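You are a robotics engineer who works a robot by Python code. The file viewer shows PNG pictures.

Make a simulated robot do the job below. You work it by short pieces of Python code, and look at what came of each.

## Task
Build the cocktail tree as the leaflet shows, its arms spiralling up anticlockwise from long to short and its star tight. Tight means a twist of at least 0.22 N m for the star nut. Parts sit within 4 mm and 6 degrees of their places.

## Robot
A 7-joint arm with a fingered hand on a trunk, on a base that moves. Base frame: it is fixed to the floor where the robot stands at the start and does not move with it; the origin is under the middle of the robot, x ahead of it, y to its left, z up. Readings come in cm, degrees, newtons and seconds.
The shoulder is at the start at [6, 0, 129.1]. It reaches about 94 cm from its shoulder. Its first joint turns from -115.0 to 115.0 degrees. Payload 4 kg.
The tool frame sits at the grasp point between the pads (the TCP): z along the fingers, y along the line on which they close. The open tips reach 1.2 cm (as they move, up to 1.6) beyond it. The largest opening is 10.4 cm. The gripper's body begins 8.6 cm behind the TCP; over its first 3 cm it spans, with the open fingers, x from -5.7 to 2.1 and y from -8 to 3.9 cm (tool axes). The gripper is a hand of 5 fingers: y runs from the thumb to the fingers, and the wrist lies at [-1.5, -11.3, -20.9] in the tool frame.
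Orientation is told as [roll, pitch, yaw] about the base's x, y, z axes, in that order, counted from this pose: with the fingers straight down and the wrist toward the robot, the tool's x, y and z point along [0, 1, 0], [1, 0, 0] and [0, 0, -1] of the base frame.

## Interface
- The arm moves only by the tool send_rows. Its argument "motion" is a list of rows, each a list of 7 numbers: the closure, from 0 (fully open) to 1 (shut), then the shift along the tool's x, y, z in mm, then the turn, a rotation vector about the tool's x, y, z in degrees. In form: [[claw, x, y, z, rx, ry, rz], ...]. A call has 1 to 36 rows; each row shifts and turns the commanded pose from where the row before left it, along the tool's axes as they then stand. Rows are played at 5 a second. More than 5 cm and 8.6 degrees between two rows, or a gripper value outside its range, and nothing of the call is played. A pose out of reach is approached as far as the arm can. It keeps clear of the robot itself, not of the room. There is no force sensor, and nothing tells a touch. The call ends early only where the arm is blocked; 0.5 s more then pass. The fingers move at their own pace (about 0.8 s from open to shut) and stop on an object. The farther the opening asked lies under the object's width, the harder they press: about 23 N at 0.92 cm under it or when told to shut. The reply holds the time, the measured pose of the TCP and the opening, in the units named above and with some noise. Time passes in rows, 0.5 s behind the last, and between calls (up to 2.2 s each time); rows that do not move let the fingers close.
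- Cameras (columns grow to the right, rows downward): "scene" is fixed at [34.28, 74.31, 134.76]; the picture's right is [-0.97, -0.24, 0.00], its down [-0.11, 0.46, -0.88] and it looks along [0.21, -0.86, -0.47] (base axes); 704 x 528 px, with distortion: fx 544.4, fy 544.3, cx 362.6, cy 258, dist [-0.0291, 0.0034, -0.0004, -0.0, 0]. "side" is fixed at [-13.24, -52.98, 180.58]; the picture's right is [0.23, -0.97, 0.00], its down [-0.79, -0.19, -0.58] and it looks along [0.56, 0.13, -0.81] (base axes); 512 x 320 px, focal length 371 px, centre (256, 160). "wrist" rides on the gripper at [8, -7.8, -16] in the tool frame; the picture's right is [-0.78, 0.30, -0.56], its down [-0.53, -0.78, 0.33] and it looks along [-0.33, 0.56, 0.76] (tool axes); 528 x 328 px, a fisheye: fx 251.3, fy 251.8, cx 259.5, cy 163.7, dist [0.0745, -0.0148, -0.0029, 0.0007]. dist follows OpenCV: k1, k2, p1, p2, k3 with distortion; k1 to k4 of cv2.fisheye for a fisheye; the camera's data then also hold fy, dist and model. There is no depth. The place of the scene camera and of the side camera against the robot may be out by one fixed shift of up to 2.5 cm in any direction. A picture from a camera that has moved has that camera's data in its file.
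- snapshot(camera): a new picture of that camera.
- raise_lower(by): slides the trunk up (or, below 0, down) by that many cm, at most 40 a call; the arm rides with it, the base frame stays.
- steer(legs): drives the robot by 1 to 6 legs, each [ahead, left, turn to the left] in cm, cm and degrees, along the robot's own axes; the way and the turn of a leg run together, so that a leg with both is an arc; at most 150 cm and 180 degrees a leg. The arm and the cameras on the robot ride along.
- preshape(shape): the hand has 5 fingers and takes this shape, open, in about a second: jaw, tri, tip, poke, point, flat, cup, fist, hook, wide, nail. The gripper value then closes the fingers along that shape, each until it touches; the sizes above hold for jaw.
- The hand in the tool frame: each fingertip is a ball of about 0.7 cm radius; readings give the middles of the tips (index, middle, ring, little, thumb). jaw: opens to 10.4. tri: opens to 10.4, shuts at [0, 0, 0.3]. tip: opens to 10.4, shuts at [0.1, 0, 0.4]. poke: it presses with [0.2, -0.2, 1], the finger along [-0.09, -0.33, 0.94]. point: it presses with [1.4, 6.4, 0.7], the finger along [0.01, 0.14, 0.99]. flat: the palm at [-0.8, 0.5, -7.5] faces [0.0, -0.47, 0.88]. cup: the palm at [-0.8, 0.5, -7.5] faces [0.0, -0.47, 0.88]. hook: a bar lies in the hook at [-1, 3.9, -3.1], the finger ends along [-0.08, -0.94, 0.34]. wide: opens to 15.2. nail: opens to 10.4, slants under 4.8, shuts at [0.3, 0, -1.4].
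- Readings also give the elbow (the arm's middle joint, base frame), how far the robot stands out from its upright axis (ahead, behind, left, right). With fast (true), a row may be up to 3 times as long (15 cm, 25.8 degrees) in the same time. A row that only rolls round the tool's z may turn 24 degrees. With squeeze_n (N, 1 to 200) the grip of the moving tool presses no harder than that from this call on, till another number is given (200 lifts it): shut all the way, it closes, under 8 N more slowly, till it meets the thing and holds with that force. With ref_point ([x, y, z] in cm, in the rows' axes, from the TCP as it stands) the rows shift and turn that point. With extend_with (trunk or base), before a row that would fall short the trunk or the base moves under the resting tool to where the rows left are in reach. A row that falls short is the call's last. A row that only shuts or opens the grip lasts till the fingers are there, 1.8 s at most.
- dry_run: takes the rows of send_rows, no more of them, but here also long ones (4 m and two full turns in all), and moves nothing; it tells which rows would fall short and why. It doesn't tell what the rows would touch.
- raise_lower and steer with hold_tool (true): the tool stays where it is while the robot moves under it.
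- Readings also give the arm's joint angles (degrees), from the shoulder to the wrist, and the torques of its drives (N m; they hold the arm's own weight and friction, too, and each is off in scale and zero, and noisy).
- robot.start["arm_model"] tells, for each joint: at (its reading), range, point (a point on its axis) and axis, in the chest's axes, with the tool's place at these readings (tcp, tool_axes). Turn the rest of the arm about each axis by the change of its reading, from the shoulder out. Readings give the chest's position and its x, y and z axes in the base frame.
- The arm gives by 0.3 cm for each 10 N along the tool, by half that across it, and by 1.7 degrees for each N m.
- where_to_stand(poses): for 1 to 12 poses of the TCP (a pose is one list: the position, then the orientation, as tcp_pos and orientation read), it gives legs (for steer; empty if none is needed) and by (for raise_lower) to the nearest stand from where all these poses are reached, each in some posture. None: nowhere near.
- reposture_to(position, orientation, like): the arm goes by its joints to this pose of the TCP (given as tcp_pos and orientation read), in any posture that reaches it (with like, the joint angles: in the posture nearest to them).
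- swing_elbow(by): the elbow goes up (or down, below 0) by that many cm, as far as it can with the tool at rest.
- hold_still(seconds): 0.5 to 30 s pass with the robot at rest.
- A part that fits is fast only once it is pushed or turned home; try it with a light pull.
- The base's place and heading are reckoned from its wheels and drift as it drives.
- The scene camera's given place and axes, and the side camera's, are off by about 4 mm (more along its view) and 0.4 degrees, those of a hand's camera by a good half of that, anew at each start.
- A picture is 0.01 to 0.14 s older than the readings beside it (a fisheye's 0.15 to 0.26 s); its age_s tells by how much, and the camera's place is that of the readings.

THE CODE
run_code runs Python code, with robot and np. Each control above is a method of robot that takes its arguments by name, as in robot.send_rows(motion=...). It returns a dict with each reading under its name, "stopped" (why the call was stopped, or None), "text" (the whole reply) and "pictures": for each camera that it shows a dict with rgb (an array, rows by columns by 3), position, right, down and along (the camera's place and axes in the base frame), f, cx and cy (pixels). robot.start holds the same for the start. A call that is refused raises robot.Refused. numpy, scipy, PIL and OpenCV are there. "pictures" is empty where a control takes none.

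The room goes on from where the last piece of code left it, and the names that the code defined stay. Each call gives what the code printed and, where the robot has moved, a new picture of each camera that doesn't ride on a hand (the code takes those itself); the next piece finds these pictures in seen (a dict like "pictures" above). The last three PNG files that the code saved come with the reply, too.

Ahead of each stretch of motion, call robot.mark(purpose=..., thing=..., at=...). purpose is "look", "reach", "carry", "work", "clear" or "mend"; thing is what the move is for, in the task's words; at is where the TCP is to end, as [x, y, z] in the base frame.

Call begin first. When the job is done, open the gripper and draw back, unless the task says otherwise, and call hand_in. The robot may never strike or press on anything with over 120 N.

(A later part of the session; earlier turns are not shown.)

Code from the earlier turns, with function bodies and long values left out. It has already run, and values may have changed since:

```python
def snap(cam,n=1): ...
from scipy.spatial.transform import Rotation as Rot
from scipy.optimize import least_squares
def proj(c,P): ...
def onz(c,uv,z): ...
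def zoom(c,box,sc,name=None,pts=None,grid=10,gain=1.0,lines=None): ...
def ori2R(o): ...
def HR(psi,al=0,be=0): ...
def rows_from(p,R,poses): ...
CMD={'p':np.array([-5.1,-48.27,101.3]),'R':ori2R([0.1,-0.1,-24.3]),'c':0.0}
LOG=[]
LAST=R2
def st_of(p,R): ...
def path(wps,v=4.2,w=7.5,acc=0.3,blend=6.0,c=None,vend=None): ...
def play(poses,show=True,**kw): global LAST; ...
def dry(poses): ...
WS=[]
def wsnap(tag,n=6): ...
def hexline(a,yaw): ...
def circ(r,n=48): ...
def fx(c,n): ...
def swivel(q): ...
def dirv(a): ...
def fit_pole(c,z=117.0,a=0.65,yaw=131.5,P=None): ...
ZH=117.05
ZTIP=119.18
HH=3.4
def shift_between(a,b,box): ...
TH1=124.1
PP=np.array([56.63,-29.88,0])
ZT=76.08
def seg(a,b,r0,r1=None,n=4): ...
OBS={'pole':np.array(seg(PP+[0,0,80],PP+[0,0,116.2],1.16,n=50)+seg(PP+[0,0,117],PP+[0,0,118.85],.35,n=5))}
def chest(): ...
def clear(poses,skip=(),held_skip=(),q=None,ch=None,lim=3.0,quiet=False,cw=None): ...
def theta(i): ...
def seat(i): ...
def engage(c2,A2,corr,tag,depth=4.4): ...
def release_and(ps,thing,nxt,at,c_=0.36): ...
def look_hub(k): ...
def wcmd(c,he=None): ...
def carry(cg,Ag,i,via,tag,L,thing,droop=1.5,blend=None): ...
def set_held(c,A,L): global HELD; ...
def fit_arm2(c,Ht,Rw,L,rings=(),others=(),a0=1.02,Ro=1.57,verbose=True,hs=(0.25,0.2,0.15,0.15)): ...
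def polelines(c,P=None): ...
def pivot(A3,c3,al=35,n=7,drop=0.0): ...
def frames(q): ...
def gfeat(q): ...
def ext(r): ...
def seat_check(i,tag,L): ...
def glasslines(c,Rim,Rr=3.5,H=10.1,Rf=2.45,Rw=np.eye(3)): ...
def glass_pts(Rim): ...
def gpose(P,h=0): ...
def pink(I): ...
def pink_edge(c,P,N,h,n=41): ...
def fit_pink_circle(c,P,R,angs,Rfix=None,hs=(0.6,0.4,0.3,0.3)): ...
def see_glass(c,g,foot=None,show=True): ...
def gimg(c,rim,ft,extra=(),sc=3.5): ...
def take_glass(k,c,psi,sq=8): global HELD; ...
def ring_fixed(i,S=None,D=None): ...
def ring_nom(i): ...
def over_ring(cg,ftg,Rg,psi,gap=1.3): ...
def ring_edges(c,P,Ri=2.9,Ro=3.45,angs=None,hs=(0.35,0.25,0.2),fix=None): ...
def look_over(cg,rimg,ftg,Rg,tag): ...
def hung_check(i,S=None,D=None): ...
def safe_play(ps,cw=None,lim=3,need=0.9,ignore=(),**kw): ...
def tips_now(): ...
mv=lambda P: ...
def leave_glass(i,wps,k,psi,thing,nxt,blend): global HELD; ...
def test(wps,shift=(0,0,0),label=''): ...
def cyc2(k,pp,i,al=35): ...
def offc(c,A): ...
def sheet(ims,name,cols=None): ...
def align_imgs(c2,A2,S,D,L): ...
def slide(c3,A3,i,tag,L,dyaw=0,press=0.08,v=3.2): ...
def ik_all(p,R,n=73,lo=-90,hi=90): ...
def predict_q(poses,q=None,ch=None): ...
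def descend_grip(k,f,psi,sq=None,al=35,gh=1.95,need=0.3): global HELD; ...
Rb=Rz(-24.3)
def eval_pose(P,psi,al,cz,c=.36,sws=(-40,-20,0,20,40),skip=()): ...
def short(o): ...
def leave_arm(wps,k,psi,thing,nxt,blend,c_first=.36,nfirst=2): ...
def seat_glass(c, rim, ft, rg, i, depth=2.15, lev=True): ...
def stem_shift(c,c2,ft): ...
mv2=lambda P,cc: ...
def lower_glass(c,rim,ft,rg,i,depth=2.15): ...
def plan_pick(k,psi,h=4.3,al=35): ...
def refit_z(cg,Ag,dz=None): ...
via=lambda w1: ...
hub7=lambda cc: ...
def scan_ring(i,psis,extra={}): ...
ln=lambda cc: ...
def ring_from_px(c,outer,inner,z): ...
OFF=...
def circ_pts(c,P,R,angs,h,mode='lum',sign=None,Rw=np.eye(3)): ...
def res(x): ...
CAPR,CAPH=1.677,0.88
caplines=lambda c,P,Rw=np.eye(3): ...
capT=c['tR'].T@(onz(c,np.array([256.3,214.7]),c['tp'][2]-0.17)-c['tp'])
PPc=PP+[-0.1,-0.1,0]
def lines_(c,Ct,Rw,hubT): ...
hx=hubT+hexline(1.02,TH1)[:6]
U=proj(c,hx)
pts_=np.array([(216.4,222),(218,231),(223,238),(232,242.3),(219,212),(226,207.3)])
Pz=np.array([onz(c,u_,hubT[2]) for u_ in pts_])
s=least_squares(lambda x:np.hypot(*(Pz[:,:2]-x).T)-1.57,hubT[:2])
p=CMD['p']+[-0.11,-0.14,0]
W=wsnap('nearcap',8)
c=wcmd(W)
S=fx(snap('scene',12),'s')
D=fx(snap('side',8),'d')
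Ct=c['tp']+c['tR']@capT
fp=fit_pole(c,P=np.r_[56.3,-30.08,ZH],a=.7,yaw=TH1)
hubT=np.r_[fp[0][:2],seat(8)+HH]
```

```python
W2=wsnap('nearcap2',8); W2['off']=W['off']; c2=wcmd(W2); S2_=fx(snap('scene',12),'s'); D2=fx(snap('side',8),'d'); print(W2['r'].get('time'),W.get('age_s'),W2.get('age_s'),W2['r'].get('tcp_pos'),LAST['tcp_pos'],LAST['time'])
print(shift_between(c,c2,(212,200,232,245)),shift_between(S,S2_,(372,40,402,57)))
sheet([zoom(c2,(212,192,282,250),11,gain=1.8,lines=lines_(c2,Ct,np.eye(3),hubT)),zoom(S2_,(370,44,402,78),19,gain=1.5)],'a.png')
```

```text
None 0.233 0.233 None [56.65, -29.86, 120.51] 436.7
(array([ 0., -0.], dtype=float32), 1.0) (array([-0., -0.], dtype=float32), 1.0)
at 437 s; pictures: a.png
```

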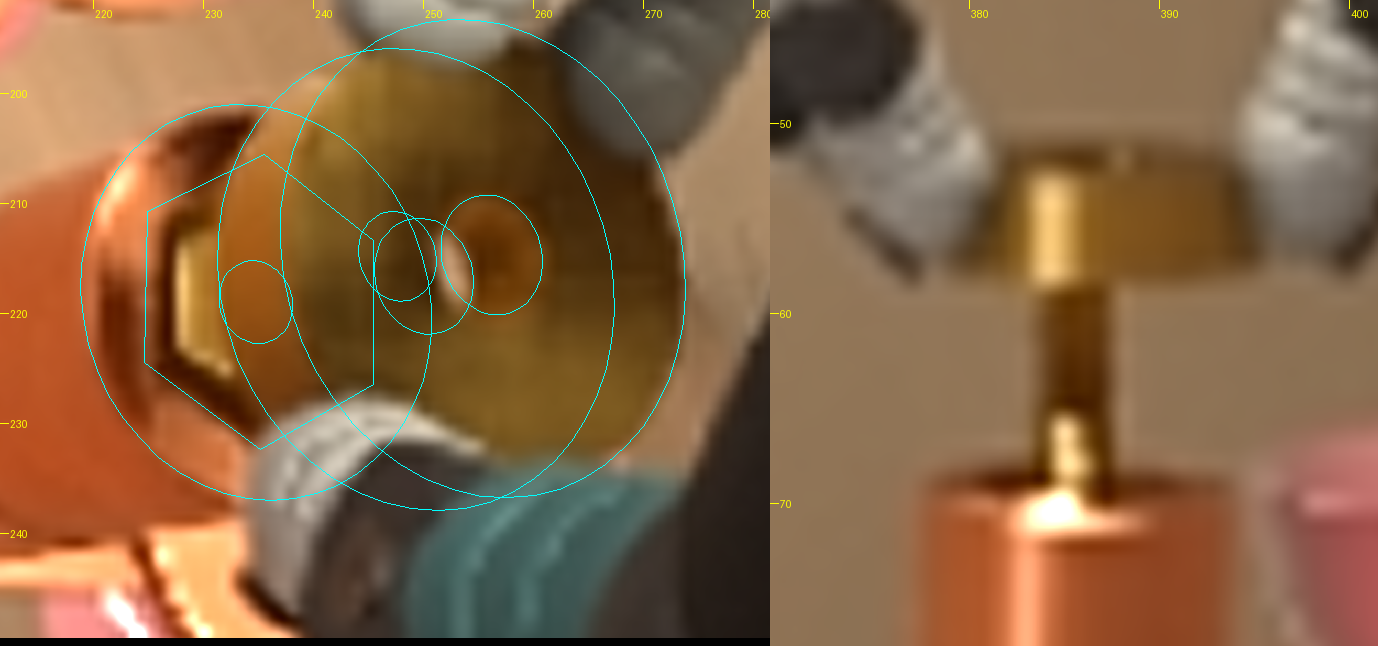

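```python
p=CMD['p']+[0.19,0.09,0]
play([(p,CMD['R'],1.0)]*2); print(ext(LAST)[0])
def cap_look(tag):
    W=wsnap(tag,8); W['off']=np.array([OFF[0],OFF[1],LOG[-1]['e'][2]]); c=wcmd(W); S=fx(snap('scene',12),'s'); D=fx(snap('side',8),'d')
    Ct=c['tp']+c['tR']@capT; hubT=np.r_[Ct[:2],seat(8)+HH]
    sheet([zoom(c,(212,192,282,250),11,gain=1.8,lines=lines_(c,Ct,np.eye(3),hubT)),zoom(S,(370,44,402,78),19,gain=1.5),zoom(D,(217,47,243,78),20.5,gain=1.4)],'a.png'); return c,S,D
c,S,D=cap_look('nearcap3')
```

```text
t 437.3 n 2 cmd [ 56.69 -29.98 120.51  12.     0.     0.  ] err [0.27 0.14 0.09] [ 0.43 -0.11 -0.1 ] gap 2.09 
   q [-29.1, 9.4, -44.8, 104.8, 46.1, 51.8, -74.0] tq [-1.6, -11.1, 0.04, -7.02, 0.99, -0.25, 0.16] chest z 119.69
{"joints allow a turn about the tool's z of": [30.0, -120.0]}
[-2.86  1.05  0.69 -0.24 -0.38 -0.18]
at 437 s; pictures: scene, side, a.png
```

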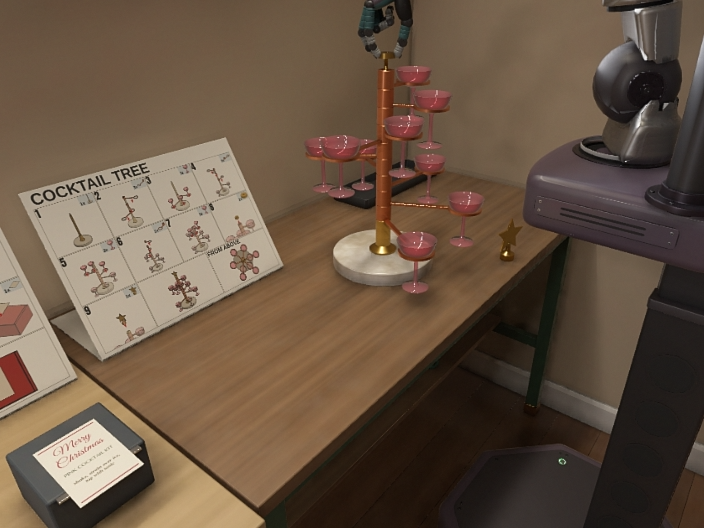

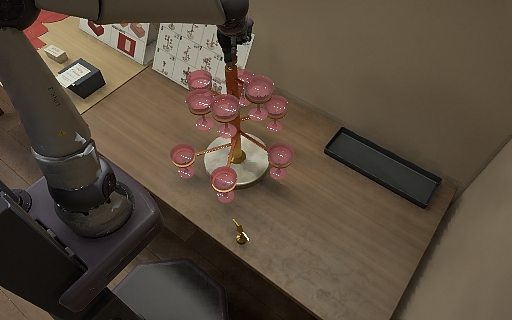

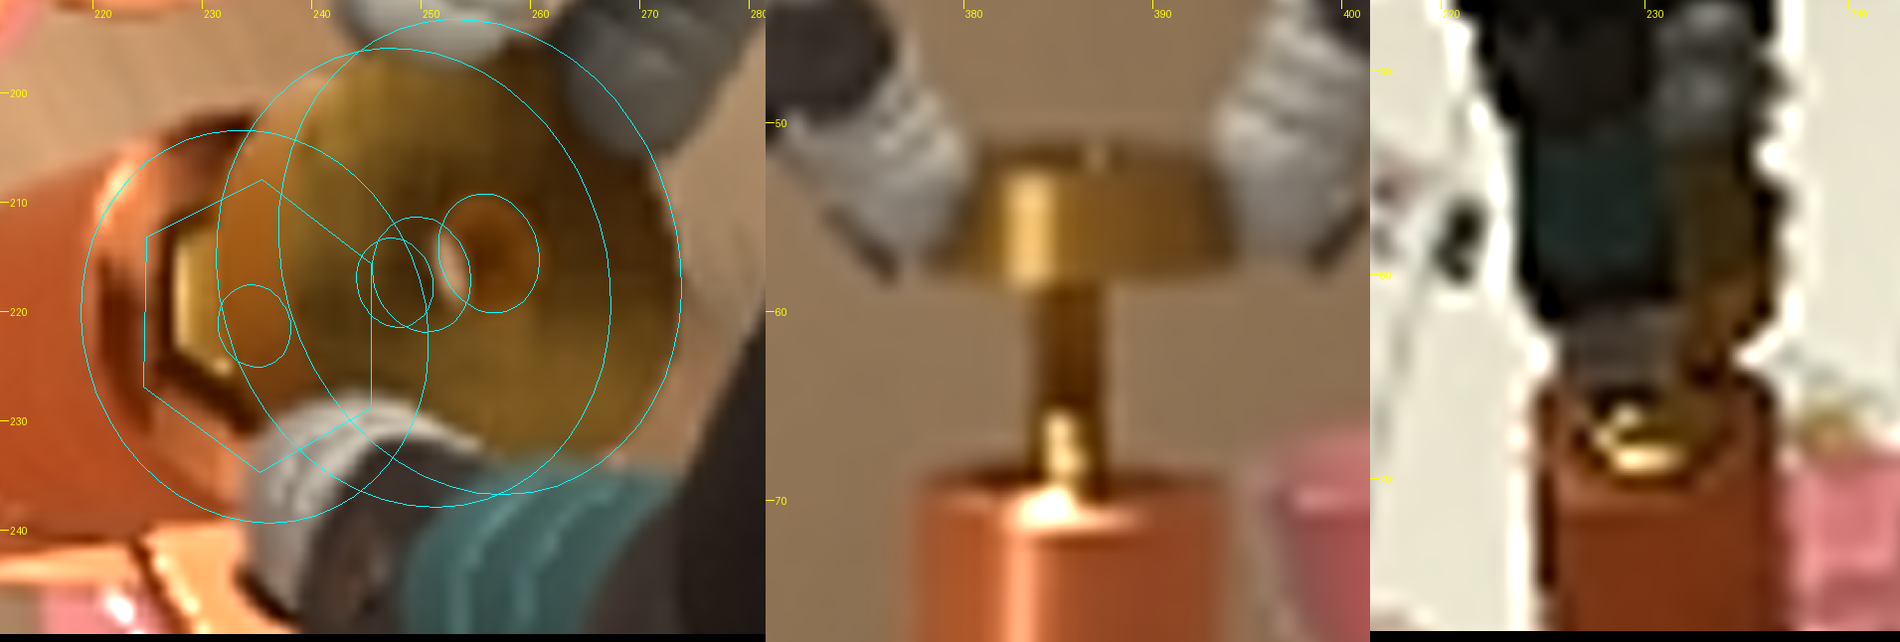

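```python
def settle(t=0.5):
    global LAST
    r=robot.hold_still(seconds=t); LAST=r; e=np.array(r['tcp_pos'])-CMD['p']; er=Rot.from_matrix(ori2R(r['orientation'])@CMD['R'].T).as_rotvec(degrees=True)
    LOG.append(dict(p=CMD['p'].copy(),R=CMD['R'].copy(),e=e,er=er,r={k:v for k,v in r.items() if k!='pictures'})); print('t',r['time'],'err',e,er,'gap',r['finger_gap'])
settle(); c,S,D=cap_look('nearcap4')
```

```text
t 437.8 err [0.27 0.15 0.09] [ 0.43 -0.11 -0.1 ] gap 2.09
at 438 s; pictures: scene, side, a.png
```

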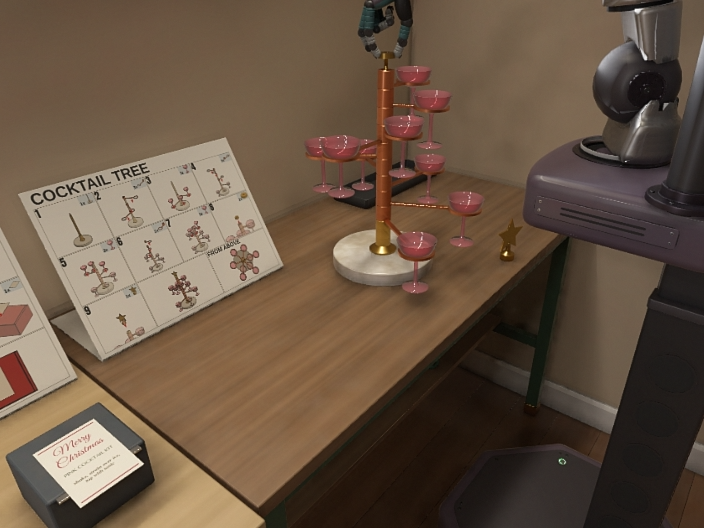

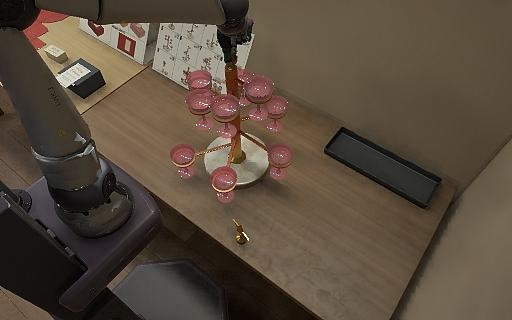

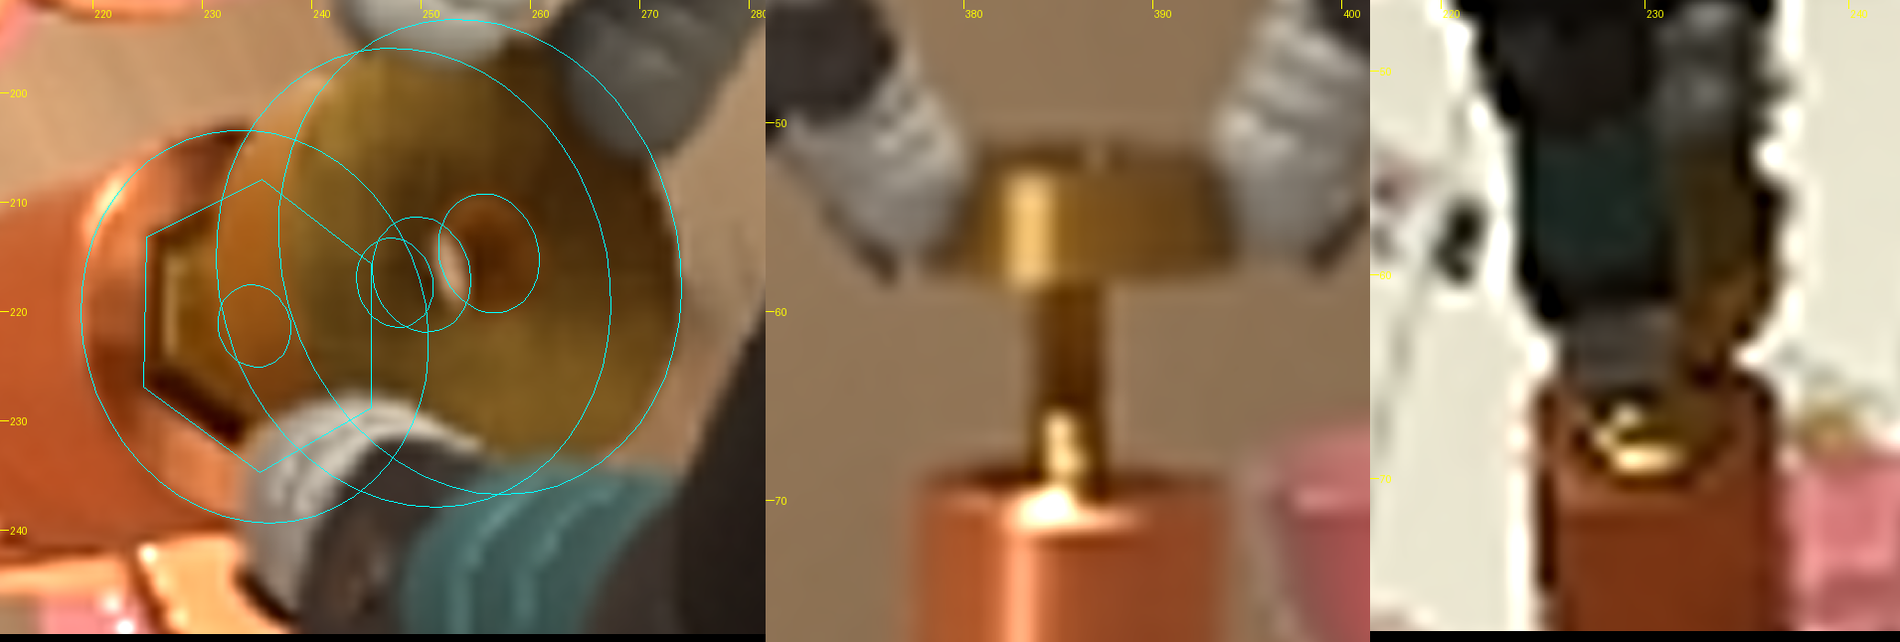

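```python
p=CMD['p']+[0.02,0.01,0]
play([(p-[0,0,dz],CMD['R'],1.0) for dz in (0.15,0.35,0.6,0.85,1.1,1.1)]); print(ext(LAST)[0],LAST['fingertips'])
c,S,D=cap_look('oncap')
```

```text
t 439.3 n 6 cmd [ 56.71 -29.97 119.41  12.     0.     0.  ] err [ 0.3   0.31 -0.03] [ 0.43 -0.11 -0.1 ] gap 2.11 
   q [-28.5, 10.2, -44.2, 106.1, 47.8, 50.6, -76.0] tq [-2.21, -11.68, -0.32, -5.93, 0.83, -0.32, 0.11] chest z 119.69
{"joints allow a turn about the tool's z of": [30.0, -140.0]}
[-1.41  0.29  2.33 -0.03 -0.05 -0.04] [[0.93, 1.49, 0.42], [-0.94, 1.65, 0.45], [-2.41, -0.33, -6.57], [-3.74, -0.54, -7.04], [-0.03, -2.27, 0.37]]
at 439 s; pictures: scene, side, a.png
```

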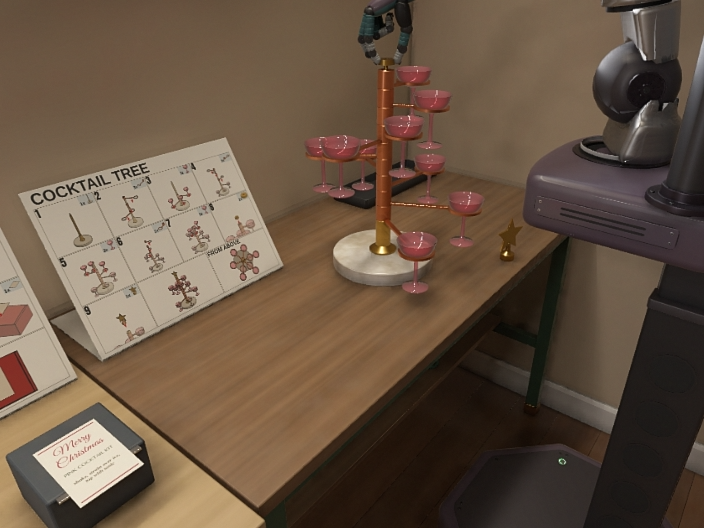

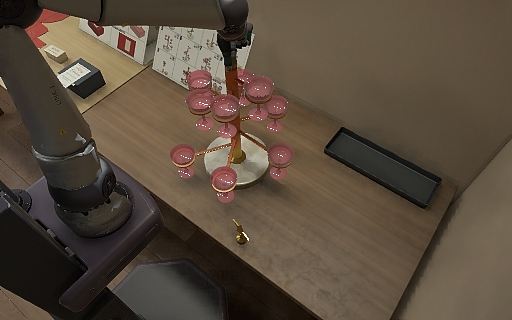

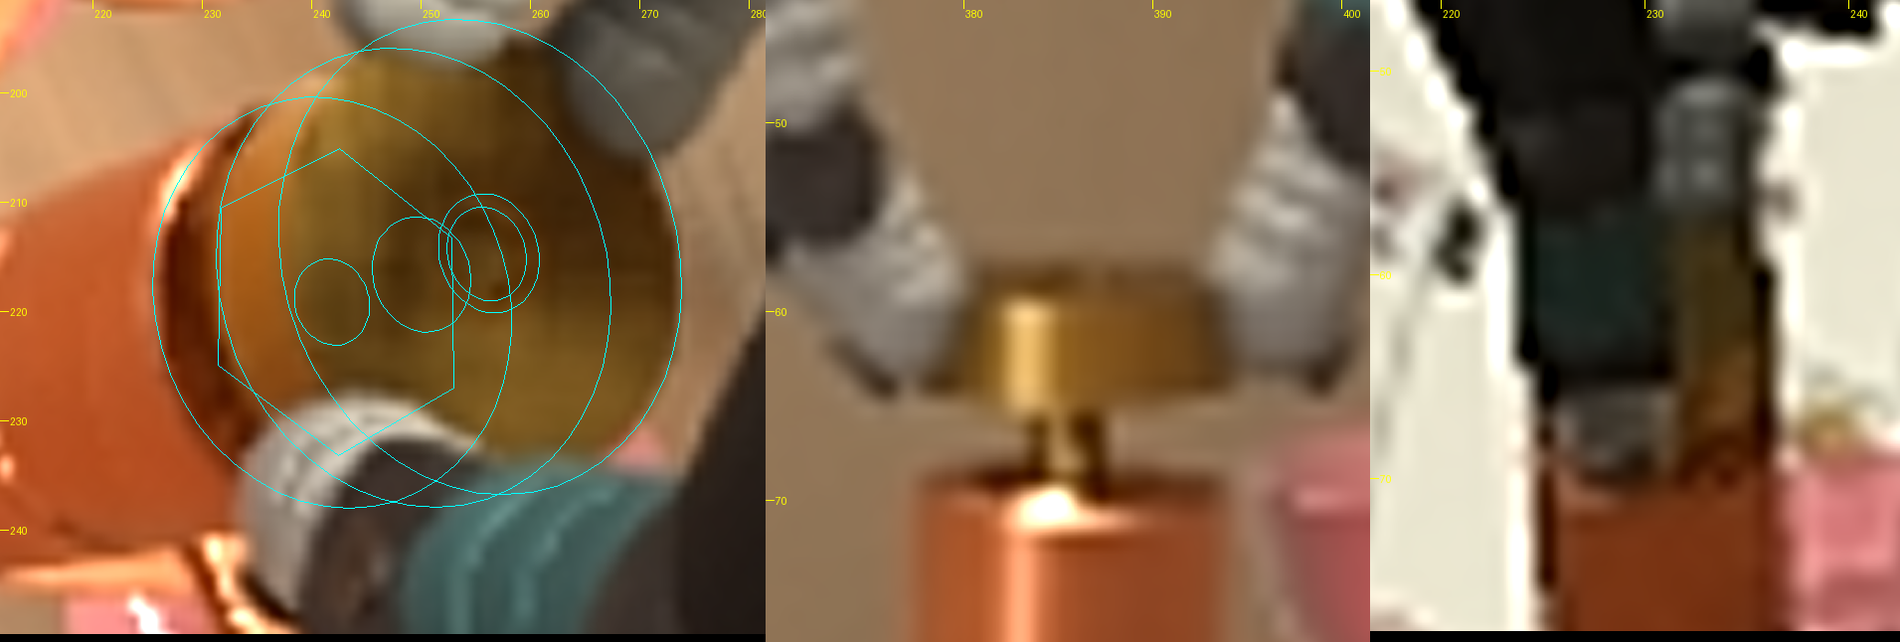

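```python
p=CMD['p']
play([(p-[0,0,dz],CMD['R'],1.0) for dz in (0.3,0.65,0.95,1.15,1.15)]); print(ext(LAST)[0],LAST['fingertips'])
c,S,D=cap_look('seatcap')
S=fx(snap('scene',12),'s'); D=fx(snap('side',12),'d')
sheet([zoom(S,(488,212,532,268),12,gain=1.5),zoom(D,(222,212,258,252),16.8,gain=1.3)],'b.png')
```

```text
t 440.4 n 5 cmd [ 56.71 -29.97 118.26  12.     0.     0.  ] err [0.11 0.2  0.28] [ 0.45 -0.21 -0.1 ] gap 2.15 
   q [-27.8, 11.0, -43.7, 107.1, 49.4, 49.8, -77.9] tq [-0.86, -10.32, -0.78, -5.29, 0.42, -0.38, 0.03] chest z 119.69
{"joints allow a turn about the tool's z of": [30.0, -150.0]}
[-1.63  2.63  4.91 -0.28 -0.2  -0.21] [[0.82, 1.42, 0.4], [-0.87, 1.62, 0.38], [-2.41, -0.33, -6.57], [-3.74, -0.54, -7.04], [-0.03, -2.27, 0.37]]
at 440 s; pictures: scene, side, a.png, b.png
```

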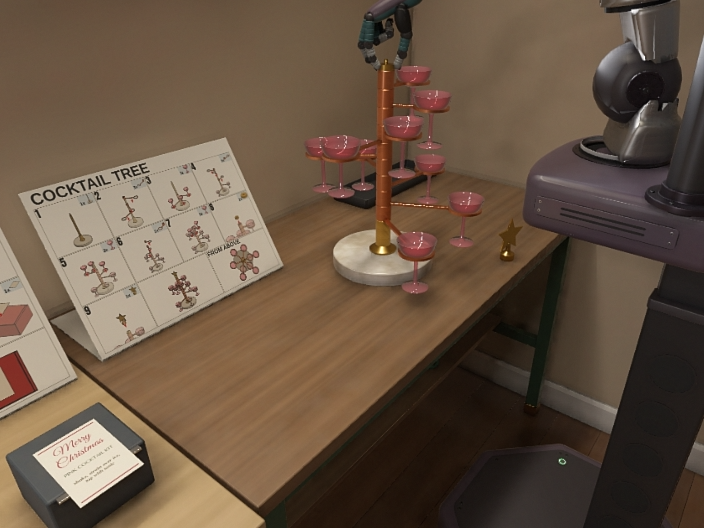

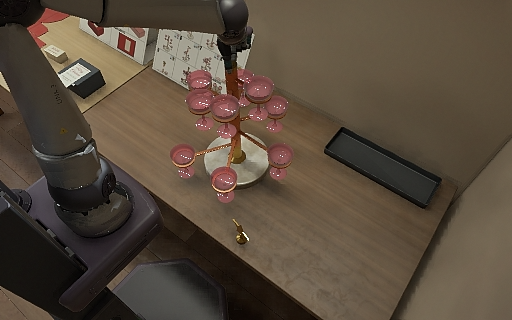

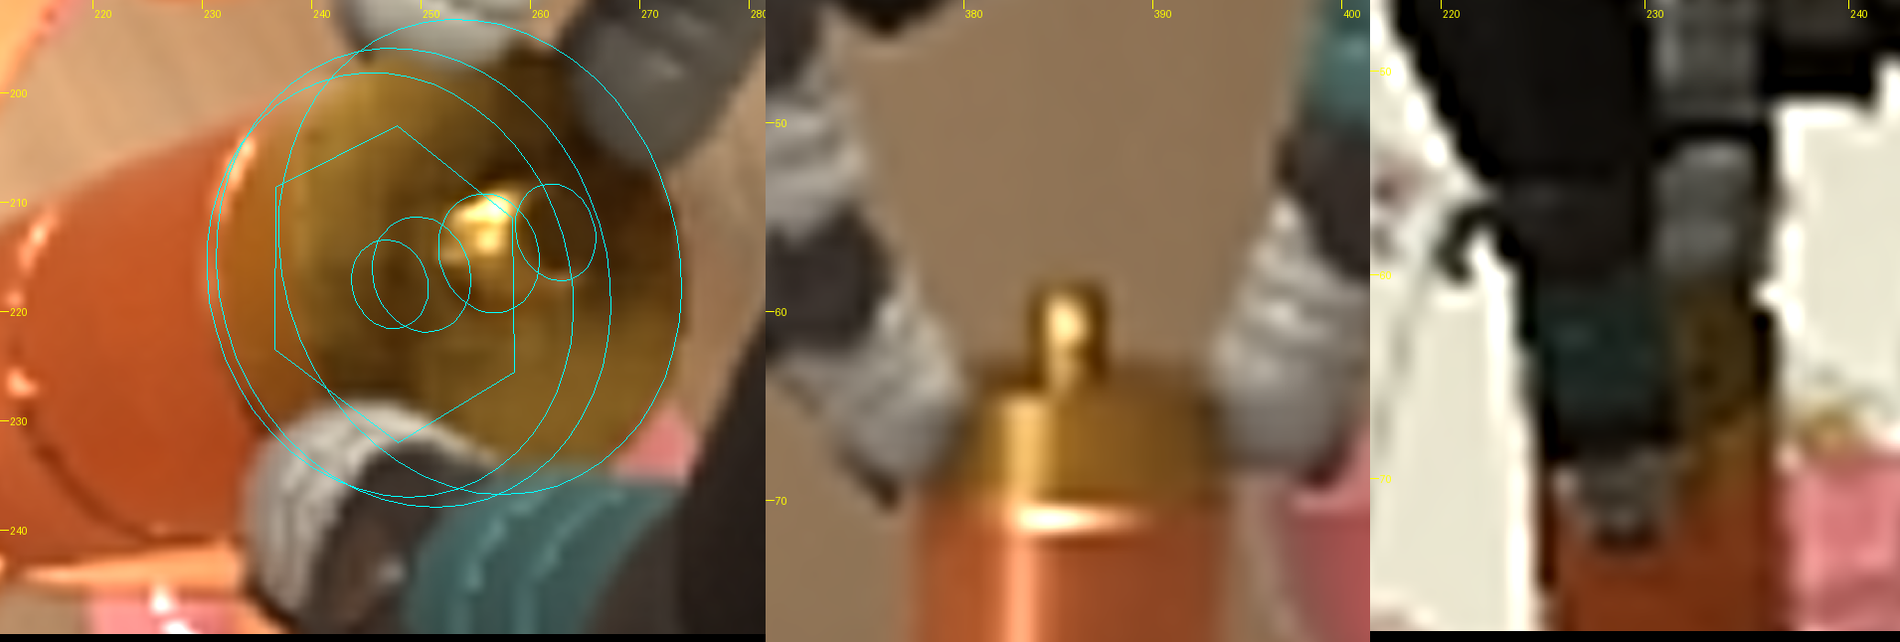

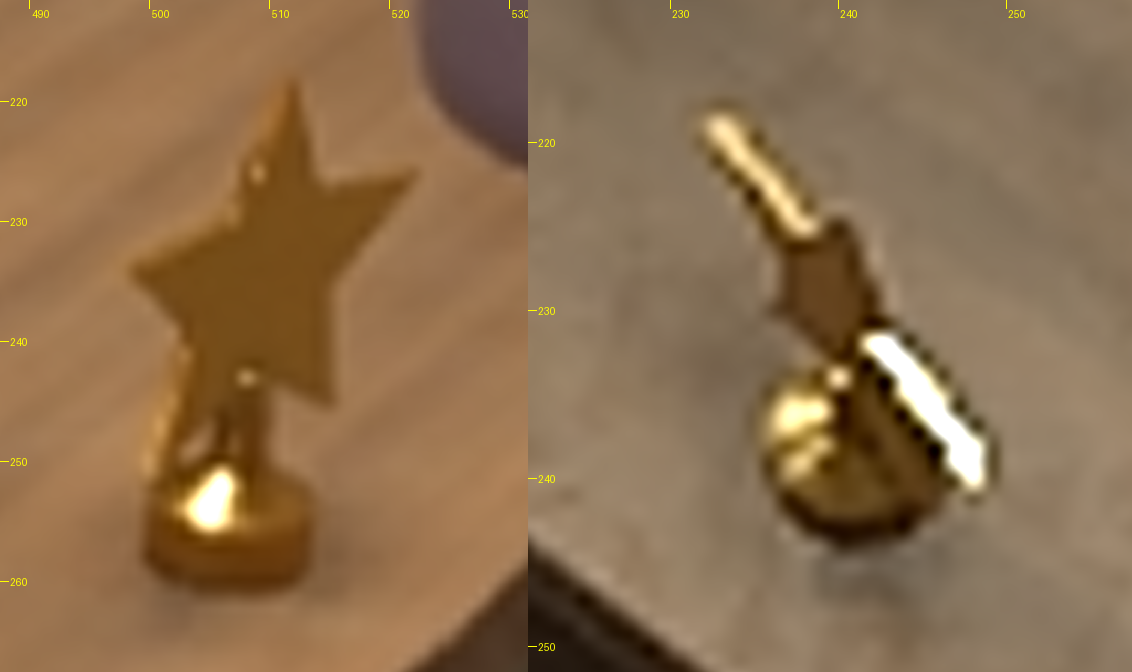

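```python
def wtrue(tag):
    w=dict([w for w in WS if w['tag']==tag][-1]); w['off']=np.array(w['read']['tcp_pos'])-w['cp']+[-0.1,-0.05,0]; return wcmd(w)
w1,w2=wtrue('preS3'),wtrue('gripS3')
obs=[(S,[(512,218),(522.5,226),(498.3,234.3),(515.3,245.5),(500,251.5)],[0,2,1,4,3],1.0),
     (w1,[(269,79),(282,83.5),(245,127.5),(270,121),(248,148)],[0,1,2,3,4],1.0),
     (w2,[(273,41.5),(287,52.5),(245.5,94),(273,96),(250,123.5)],[0,1,2,3,4],1.0),
     (D,[(232.8,218.6),(248,240)],[1,2],1.0)]
def tipsP(x):
    a=np.radians([0,72,-72,144,-144]); return np.r_[x[:2],ZT+x[3]]+x[4]*(np.sin(a)[:,None]*dirv(x[2])+np.cos(a)[:,None]*np.array([0,0,1.]))
def res(x):
    T_=tipsP(x); r=[]
    for j,(cc,us,idx,w_) in enumerate(obs): r.append(((proj(cc,T_[idx]+x[5+3*j:8+3*j])-np.array(us))*w_).ravel())
    return np.r_[np.concatenate(r),x[5:]/0.2]
s=least_squares(res,np.r_[29.9,-38.7,35,6,4,np.zeros(12)]); print(s.x.round(2),np.abs(s.fun).max()); print(tipsP(s.x))
xs=s.x
def star_lines(cc,B,yaw,Rw=np.eye(3),hc=None,Ro=None,ri=1.7,t=0.25,Rn=1.5,hn=1.3):
    hc=xs[3] if hc is None else hc; Ro=xs[4] if Ro is None else Ro
    a=np.radians(np.arange(0,361,36)); r=np.where(np.arange(11)%2==0,Ro,ri); e=dirv(yaw); n=dirv(yaw+90)
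    O=[(r*np.sin(a))[:,None]*e+(hc+r*np.cos(a))[:,None]*np.array([0,0,1.])+s_*t*n for s_ in(-1,1)]+[circ(Rn),circ(Rn)+[0,0,hn]]
    return [proj(cc,B+o@Rw.T) for o in O]
B=np.r_[xs[:2],ZT]
sheet([zoom(S,(488,212,532,268),11,gain=1.5,lines=star_lines(S,B+xs[5:8],xs[2])),zoom(w2,(230,30,305,145),5.4,gain=1.6,lines=star_lines(w2,B+xs[11:14],xs[2])),zoom(D,(222,212,258,252),15.4,gain=1.3,lines=star_lines(D,B+xs[14:17],xs[2]))],'a.png')
```

```text
[ 29.9  -38.59  48.57   5.65   4.16  -0.04  -0.02   0.03   0.12   0.03   0.08  -0.07  -0.1   -0.12  -0.01   0.09   0.01] 1.4123034706273643
[[ 29.9  -38.59  85.89]
 [ 32.52 -35.63  83.02]
 [ 27.29 -41.56  83.02]
 [ 31.52 -36.76  78.37]
 [ 28.29 -40.42  78.37]]
at 440 s; pictures: a.png
```

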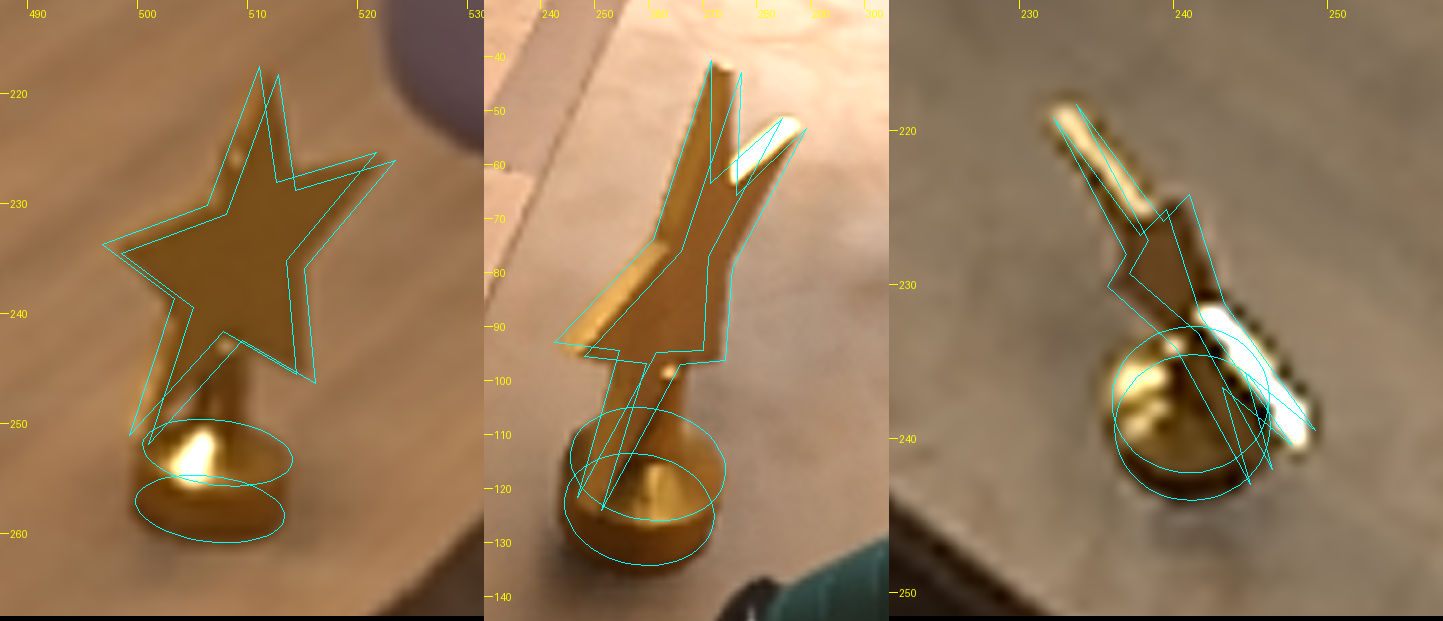

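```python
STAR=np.r_[xs[:2],ZT]; SY=48.6; GHs=5.65+0.5
def dry_full(wps,c=.6,**kw):
    ps=path(wps,c=c); ps=ps if len(ps)<=36 else [ps[i] for i in np.linspace(0,len(ps)-1,36).round().astype(int)]
    return robot.dry_run(motion=rows_from(CMD['p'],CMD['R'],ps),**kw)['text'].split('\nfingertips')[0]
p=CMD['p']; Ts=STAR+[0,0,GHs+.37]-OFF
for psi in (SY-90,SY+90):
    print(psi,dry_full([(p+[0,0,6],12,0),(np.r_[36,-42,118],(12+psi)/2,0),(Ts+[0,0,10],psi,0),(Ts,psi,0)]))
    for cz in (119.7,130,140):
        ch=chest().copy(); ch[2]=cz; Q,E=ik_all(Rb.T@(Ts-ch),Rb.T@HR(psi),5,-60,60); print(cz,Q.round().tolist())
Tt=PP+[0,0,ZTIP+GHs+.37]-OFF
for cz in (119.7,130,140):
    ch=chest().copy(); ch[2]=cz; print(cz)
    for psi in (120,90,66,30,0,-24,-50,-80,-114,-140,-170):
        Q,E=ik_all(Rb.T@(Tt-ch),Rb.T@HR(psi),3,-30,30); print('  ',psi,Q[:,[1,4,5,6]].round().astype(int).tolist())
```

```text
-41.4 every row is in reach
119.7 [[-1.0, 82.0, -43.0, 136.0, 152.0, 79.0, -139.0], [23.0, 66.0, -25.0, 136.0, 149.0, 65.0, -164.0], [54.0, 60.0, 0.0, 136.0, 153.0, 51.0, 167.0], [84.0, 66.0, 25.0, 136.0, 167.0, 41.0, 131.0], [108.0, 82.0, 43.0, 136.0, -171.0, 40.0, 88.0]]
130 [[4.0, 96.0, -32.0, 123.0, 164.0, 77.0, -144.0], [27.0, 85.0, -18.0, 123.0, 157.0, 68.0, -170.0], [54.0, 81.0, 0.0, 123.0, 155.0, 58.0, 164.0], [80.0, 85.0, 18.0, 123.0, 159.0, 47.0, 133.0], [104.0, 96.0, 32.0, 123.0, 172.0, 40.0, 96.0]]
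140 [[6.0, 109.0, -27.0, 107.0, 171.0, 73.0, -147.0], [30.0, 100.0, -14.0, 107.0, 161.0, 67.0, -171.0], [54.0, 97.0, -0.0, 107.0, 155.0, 58.0, 163.0], [78.0, 100.0, 14.0, 107.0, 154.0, 47.0, 136.0], [101.0, 109.0, 27.0, 107.0, 160.0, 37.0, 103.0]]
138.6 every row is in reach
119.7 [[-13.0, 82.0, -54.0, 103.0, 54.0, 72.0, 127.0], [5.0, 66.0, -30.0, 103.0, 26.0, 56.0, 147.0], [30.0, 60.0, 0.0, 103.0, -10.0, 53.0, 175.0], [56.0, 66.0, 30.0, 103.0, -42.0, 63.0, -160.0], [74.0, 82.0, 54.0, 103.0, -65.0, 82.0, -145.0]]
130 [[-9.0, 94.0, -46.0, 93.0, 60.0, 66.0, 130.0], [9.0, 82.0, -25.0, 93.0, 29.0, 50.0, 148.0], [30.0, 77.0, 0.0, 93.0, -11.0, 47.0, 177.0], [52.0, 82.0, 25.0, 93.0, -47.0, 58.0, -159.0], [69.0, 94.0, 46.0, 93.0, -72.0, 76.0, -147.0]]
140 [[-4.0, 107.0, -42.0, 78.0, 62.0, 62.0, 136.0], [12.0, 97.0, -22.0, 78.0, 30.0, 49.0, 152.0], [30.0, 93.0, -0.0, 78.0, -11.0, 46.0, 177.0], [49.0, 97.0, 22.0, 78.0, -48.0, 55.0, -162.0], [65.0, 107.0, 42.0, 78.0, -76.0, 72.0, -152.0]]
119.7
   120 [[40, 39, 125, -160], [34, 20, 118, -145], [40, 1, 115, -129]]
   90 [[35, 51, 115, -136], [28, 31, 104, -123], [35, 9, 99, -106]]
   66 [[31, 58, 104, -120], [21, 36, 90, -107], [31, 11, 83, -89]]
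   30 [[25, 62, 83, -94], [10, 37, 67, -80], [25, 6, 59, -57]]
   0 [[23, 58, 63, -67], [1, 27, 48, -46], [23, -15, 45, -14]]
   -24 [[24, 43, 49, -35], [2, 2, 40, -3], [24, -41, 48, 30]]
   -50 [[23, 15, 45, 13], [1, -26, 47, 46], [23, -57, 63, 67]]
   -80 [[24, -7, 59, 58], [6, -38, 67, 82], [24, -61, 85, 97]]
   -114 [[28, -12, 82, 90], [16, -35, 90, 109], [28, -56, 105, 123]]
   -140 [[33, -8, 100, 110], [24, -29, 105, 127], [33, -48, 116, 142]]
   -170 [[38, 1, 116, 134], [32, -17, 119, 151], [38, -34, 125, 167]]
130
   120 [[44, 38, 112, -166], [38, 18, 104, -150], [44, -2, 101, -133]]
   90 [[40, 51, 104, -145], [32, 30, 91, -130], [40, 6, 85, -112]]
   66 [[36, 60, 93, -130], [26, 37, 78, -116], [36, 9, 69, -96]]
   30 [[30, 69, 74, -107], [16, 44, 54, -92], [30, 6, 44, -64]]
   0 [[27, 71, 53, -82], [8, 38, 33, -61], [27, -22, 29, -11]]
   -24 [[27, 60, 36, -50], [5, 3, 22, -5], [27, -57, 34, 45]]
   -50 [[27, 23, 28, 10], [6, -38, 32, 61], [27, -71, 53, 82]]
   -80 [[29, -7, 44, 65], [12, -44, 54, 94], [29, -68, 75, 109]]
   -114 [[33, -10, 69, 97], [22, -37, 77, 118], [33, -58, 94, 133]]
   -140 [[38, -5, 86, 115], [29, -28, 92, 135], [38, -48, 104, 151]]
   -170 [[43, 5, 102, 137], [36, -15, 104, 155], [43, -34, 112, 172]]
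140
   120 [[51, 40, 100, -170], [45, 18, 91, -154], [51, -6, 90, -136]]
   90 [[47, 54, 93, -152], [40, 30, 80, -137], [47, 3, 74, -117]]
   66 [[44, 64, 84, -139], [35, 40, 67, -125], [44, 8, 58, -102]]
   30 [[38, 79, 66, -120], [26, 54, 43, -108], [38, 8, 30, -73]]
   0 [[34, 90, 46, -102], [20, 66, 21, -92], [34, -42, 13, 3]]
   -24 [[33, 91, 28, -79], [17, 22, 3, -23], [33, -90, 26, 75]]
   -50 [[33, 46, 13, -7], [18, -68, 21, 94], [33, -90, 46, 103]]
   -80 [[36, -9, 30, 75], [23, -55, 43, 111], [36, -79, 67, 123]]
   -114 [[41, -8, 56, 104], [31, -40, 66, 128], [41, -63, 84, 143]]
   -140 [[46, -2, 74, 120], [37, -28, 80, 141], [46, -51, 93, 157]]
   -170 [[50, 8, 90, 140], [43, -15, 91, 159], [50, -37, 100, 176]]
at 440 s; pictures: scene, side
```

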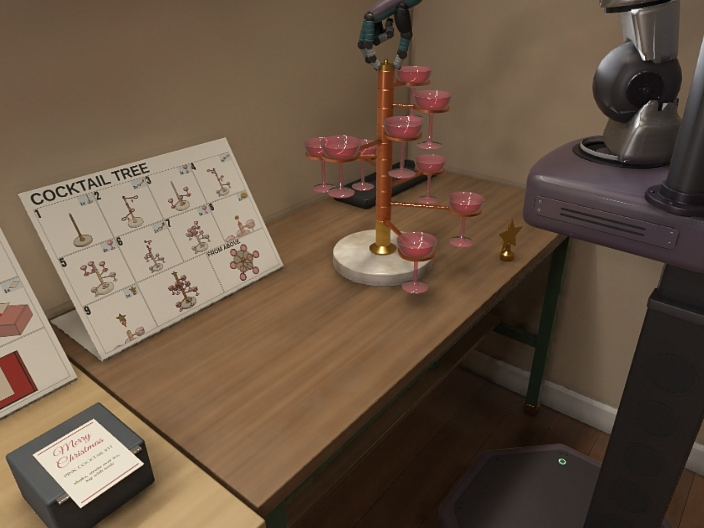

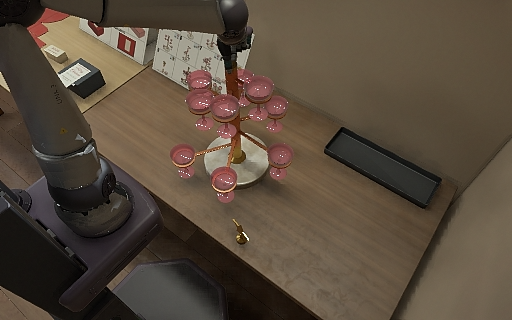

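```python
HELD=None; OBS['cap']=np.array([np.r_[PPc+q_+[0,0,117.65],.48] for q_ in circ(1.2,12)[:-1]])
def star_pts(B,yaw):
    e=dirv(yaw); P=[np.r_[B+q_+[0,0,.55],.55] for q_ in circ(1.0,10)[:-1]]+seg(B+[0,0,1.5],B+[0,0,4],.6,n=4)
    for a in np.radians([0,72,144,216,288]):
        for r,w_ in ((0.8,.7),(1.6,.6),(2.4,.35),(3.2,.2),(3.95,0)):
            for s_ in (-1,0,1): P.append(np.r_[B+[0,0,5.65]+(r*np.sin(a)+s_*w_*np.cos(a))*e+(r*np.cos(a)-s_*w_*np.sin(a))*np.array([0,0,1.]),.23])
    return np.array(P)
OBS['star']=star_pts(STAR,SY)
PSI=SY+90; Tp=Ts+[0,0,4.5]; p=CMD['p']
wps=[(p+[0,0,5.5],12,0),(np.r_[41,-45,119],55,0),(Tp+[1.5,-3,14],110,0),(Tp+[0,0,4],PSI-3,0),(Tp,PSI,0)]
ps=path(wps,blend=[3,12,10,3],c=.55); r=clear(ps,lim=5); print(dry(ps+[(Ts,HR(PSI),.55)])); clear([(Ts,HR(PSI),.55)],lim=4)
for j in range(0,len(ps),2):
    P,R,_=ps[j]; st=st_of(P,R); Q,E=ik_all(Rb.T@(P-chest()),Rb.T@R,5,-40,40); print(j,st.round()[:4],short(eval_pose(P,st[3],st[4],119.7,sws=(-40,0,40)))[2],Q[:,6].round())
```

```text
clearance: {'cap': (0.84, 'thumb', 0), 'S2': (1.64, 'thumb', 0), 'pole': (1.9, 'thumb', 0), 'star': (2.23, 'middle', 21), 'G9': (2.68, 'middle', 6), 'G2': (3.7, 'little', 20), 'L2': (4.26, 'little', 21), 'S3': (4.61, 'index', 0)} of 22
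  q end [  51.   57.   25.  107.  -32.   64. -167.] min margin 0.0 min|q6| 50.0 max step 14.0 unreach 0
every row is in reach
clearance: {'star': (1.33, 'ring', 0), 'G2': (2.83, 'palm', 0), 'L2': (3.86, 'palm', 0)} of 1
  q end [  43.   61.   15.  103.  -26.   57. -172.] min margin 0.0 min|q6| 57.0 max step 0 unreach 0
0 [ 57. -30. 119.  12.] [(-40, 19.7, 72), (0, 19.7, 45), (40, 19.7, 40)] [-90. -83. -70. -48. -23.]
2 [ 55. -31. 123.  16.] [(-40, 24.2, 80), (0, 24.2, 55), (40, 24.2, 49)] [-91. -84. -71. -54. -33.]
4 [ 50. -36. 122.  30.] [(-40, 23.9, 94), (0, 23.9, 69), (40, 23.9, 59)] [-112. -105.  -95.  -81.  -64.]
6 [ 45. -41. 120.  45.] [(-40, 24.2, 103), (0, 24.7, 81), (40, 24.7, 72)] [-132. -124. -113. -100.  -86.]
8 [ 41. -43. 117.  59.] [(-40, 23.1, 108), (0, 24.7, 88), (40, 24.7, 81)] [-150. -141. -130. -117. -102.]
10 [ 38. -44. 113.  74.] [(-40, 20.7, 107), (0, 22.7, 90), (40, 22.7, 86)] [-167. -157. -144. -131. -117.]
12 [ 35. -43. 108.  88.] [(-40, 17.4, 102), (0, 19.3, 88), (40, 19.3, 87)] [ 177. -171. -158. -143. -129.]
14 [ 33. -42. 103. 102.] [(-40, 13.8, 94), (0, 15.8, 82), (40, 15.8, 86)] [ 163.  176. -169. -154. -139.]
16 [ 31. -41.  98. 117.] [(-40, 9.8, 84), (0, 12.1, 75), (40, 12.1, 82)] [ 152.  166. -178. -162. -148.]
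18 [ 30. -39.  93. 131.] [(-40, 5.6, 72), (0, 8.8, 65), (40, 9.0, 77)] [ 142.  158.  176. -167. -153.]
20 [ 30. -39.  88. 138.] [(-40, 3.1, 64), (0, 7.9, 58), (40, 8.9, 73)] [ 139.  156.  174. -168. -155.]
at 440 s; pictures: scene, side
```

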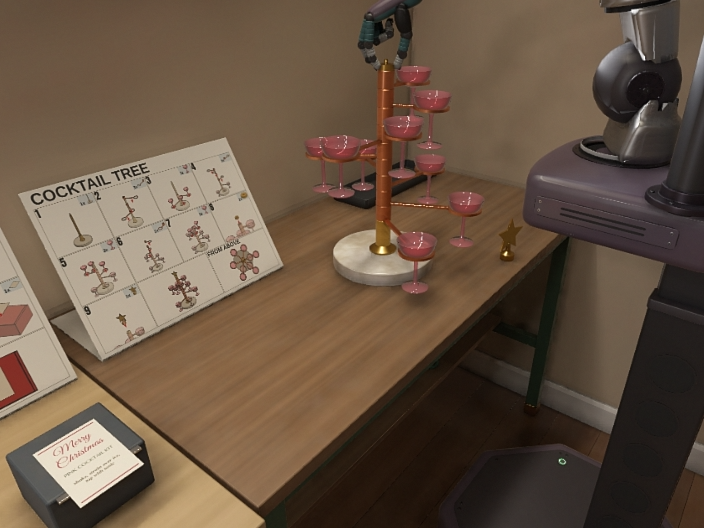

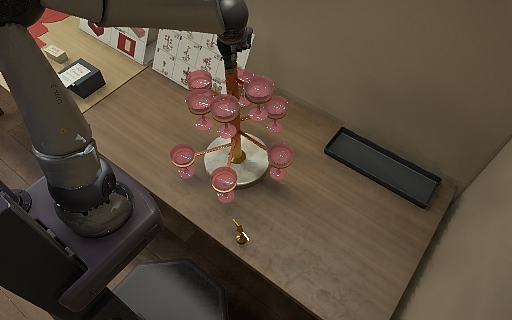

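```python
wps=[(p+[0,0,6],12,0),(np.r_[40.5,-45,120],55,0),(Tp+[1,-3,14],110,0),(Tp+[0,0,4],PSI-3,0),(Tp,PSI,0)]
ps=path(wps,blend=[3,12,10,3],c=.52); ps+=[ps[-1]]; r=clear(ps,lim=4); t=dry(ps+[(Ts,HR(PSI),.52)]); print(t)
if t.startswith('every'):
    release_and(ps,'cap','star',Ts,c_=.52); print(LAST['elbow'],swivel(LAST['joint angles']),LAST['fingertips'])
    W=wsnap('prestar',6); W['off']=np.array([OFF[0],OFF[1],LOG[-1]['e'][2]]); c=wcmd(W); S=fx(snap('scene',8),'s')
    sheet([zoom(c,(170,150,300,270),6,gain=1.4,lines=star_lines(c,STAR,SY,t=.21,Rn=1.55,hn=1.1)),zoom(S,(365,48,405,92),14,gain=1.4)],'a.png')
```

```text
clearance: {'cap': (0.98, 'thumb', 0), 'S2': (1.75, 'thumb', 0), 'pole': (2.05, 'thumb', 0), 'star': (2.37, 'middle', 21), 'G9': (3.55, 'middle', 6), 'G2': (3.7, 'little', 20)} of 23
  q end [  51.   57.   25.  107.  -32.   64. -167.] min margin 0.0 min|q6| 50.0 max step 17.0 unreach 0
every row is in reach
{"joints allow a turn about the tool's z of": [30.0, -150.0]}
t 447.8 n 23 cmd [ 29.78 -38.79  87.08 138.6    0.     0.  ] err [ 0.25  0.3  -0.02] [0.41 0.31 0.2 ] gap 5.0 
   q [53.4, 57.8, 28.7, 106.6, -34.5, 65.1, -164.3] tq [-2.06, -22.5, 2.97, -1.03, 0.31, 0.85, 0.14] chest z 119.65
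{"joints allow a turn about the tool's z of": [190.0, -50.0]}
[22.38, -41.49, 138.36] 24.945821062324022 [[0.95, 3.27, 0.46], [-0.73, 3.19, 0.43], [-2.55, -0.64, -5.56], [-3.75, -0.85, -6.17], [0.04, -3.3, 0.24]]
at 448 s; pictures: scene, side, a.png
```

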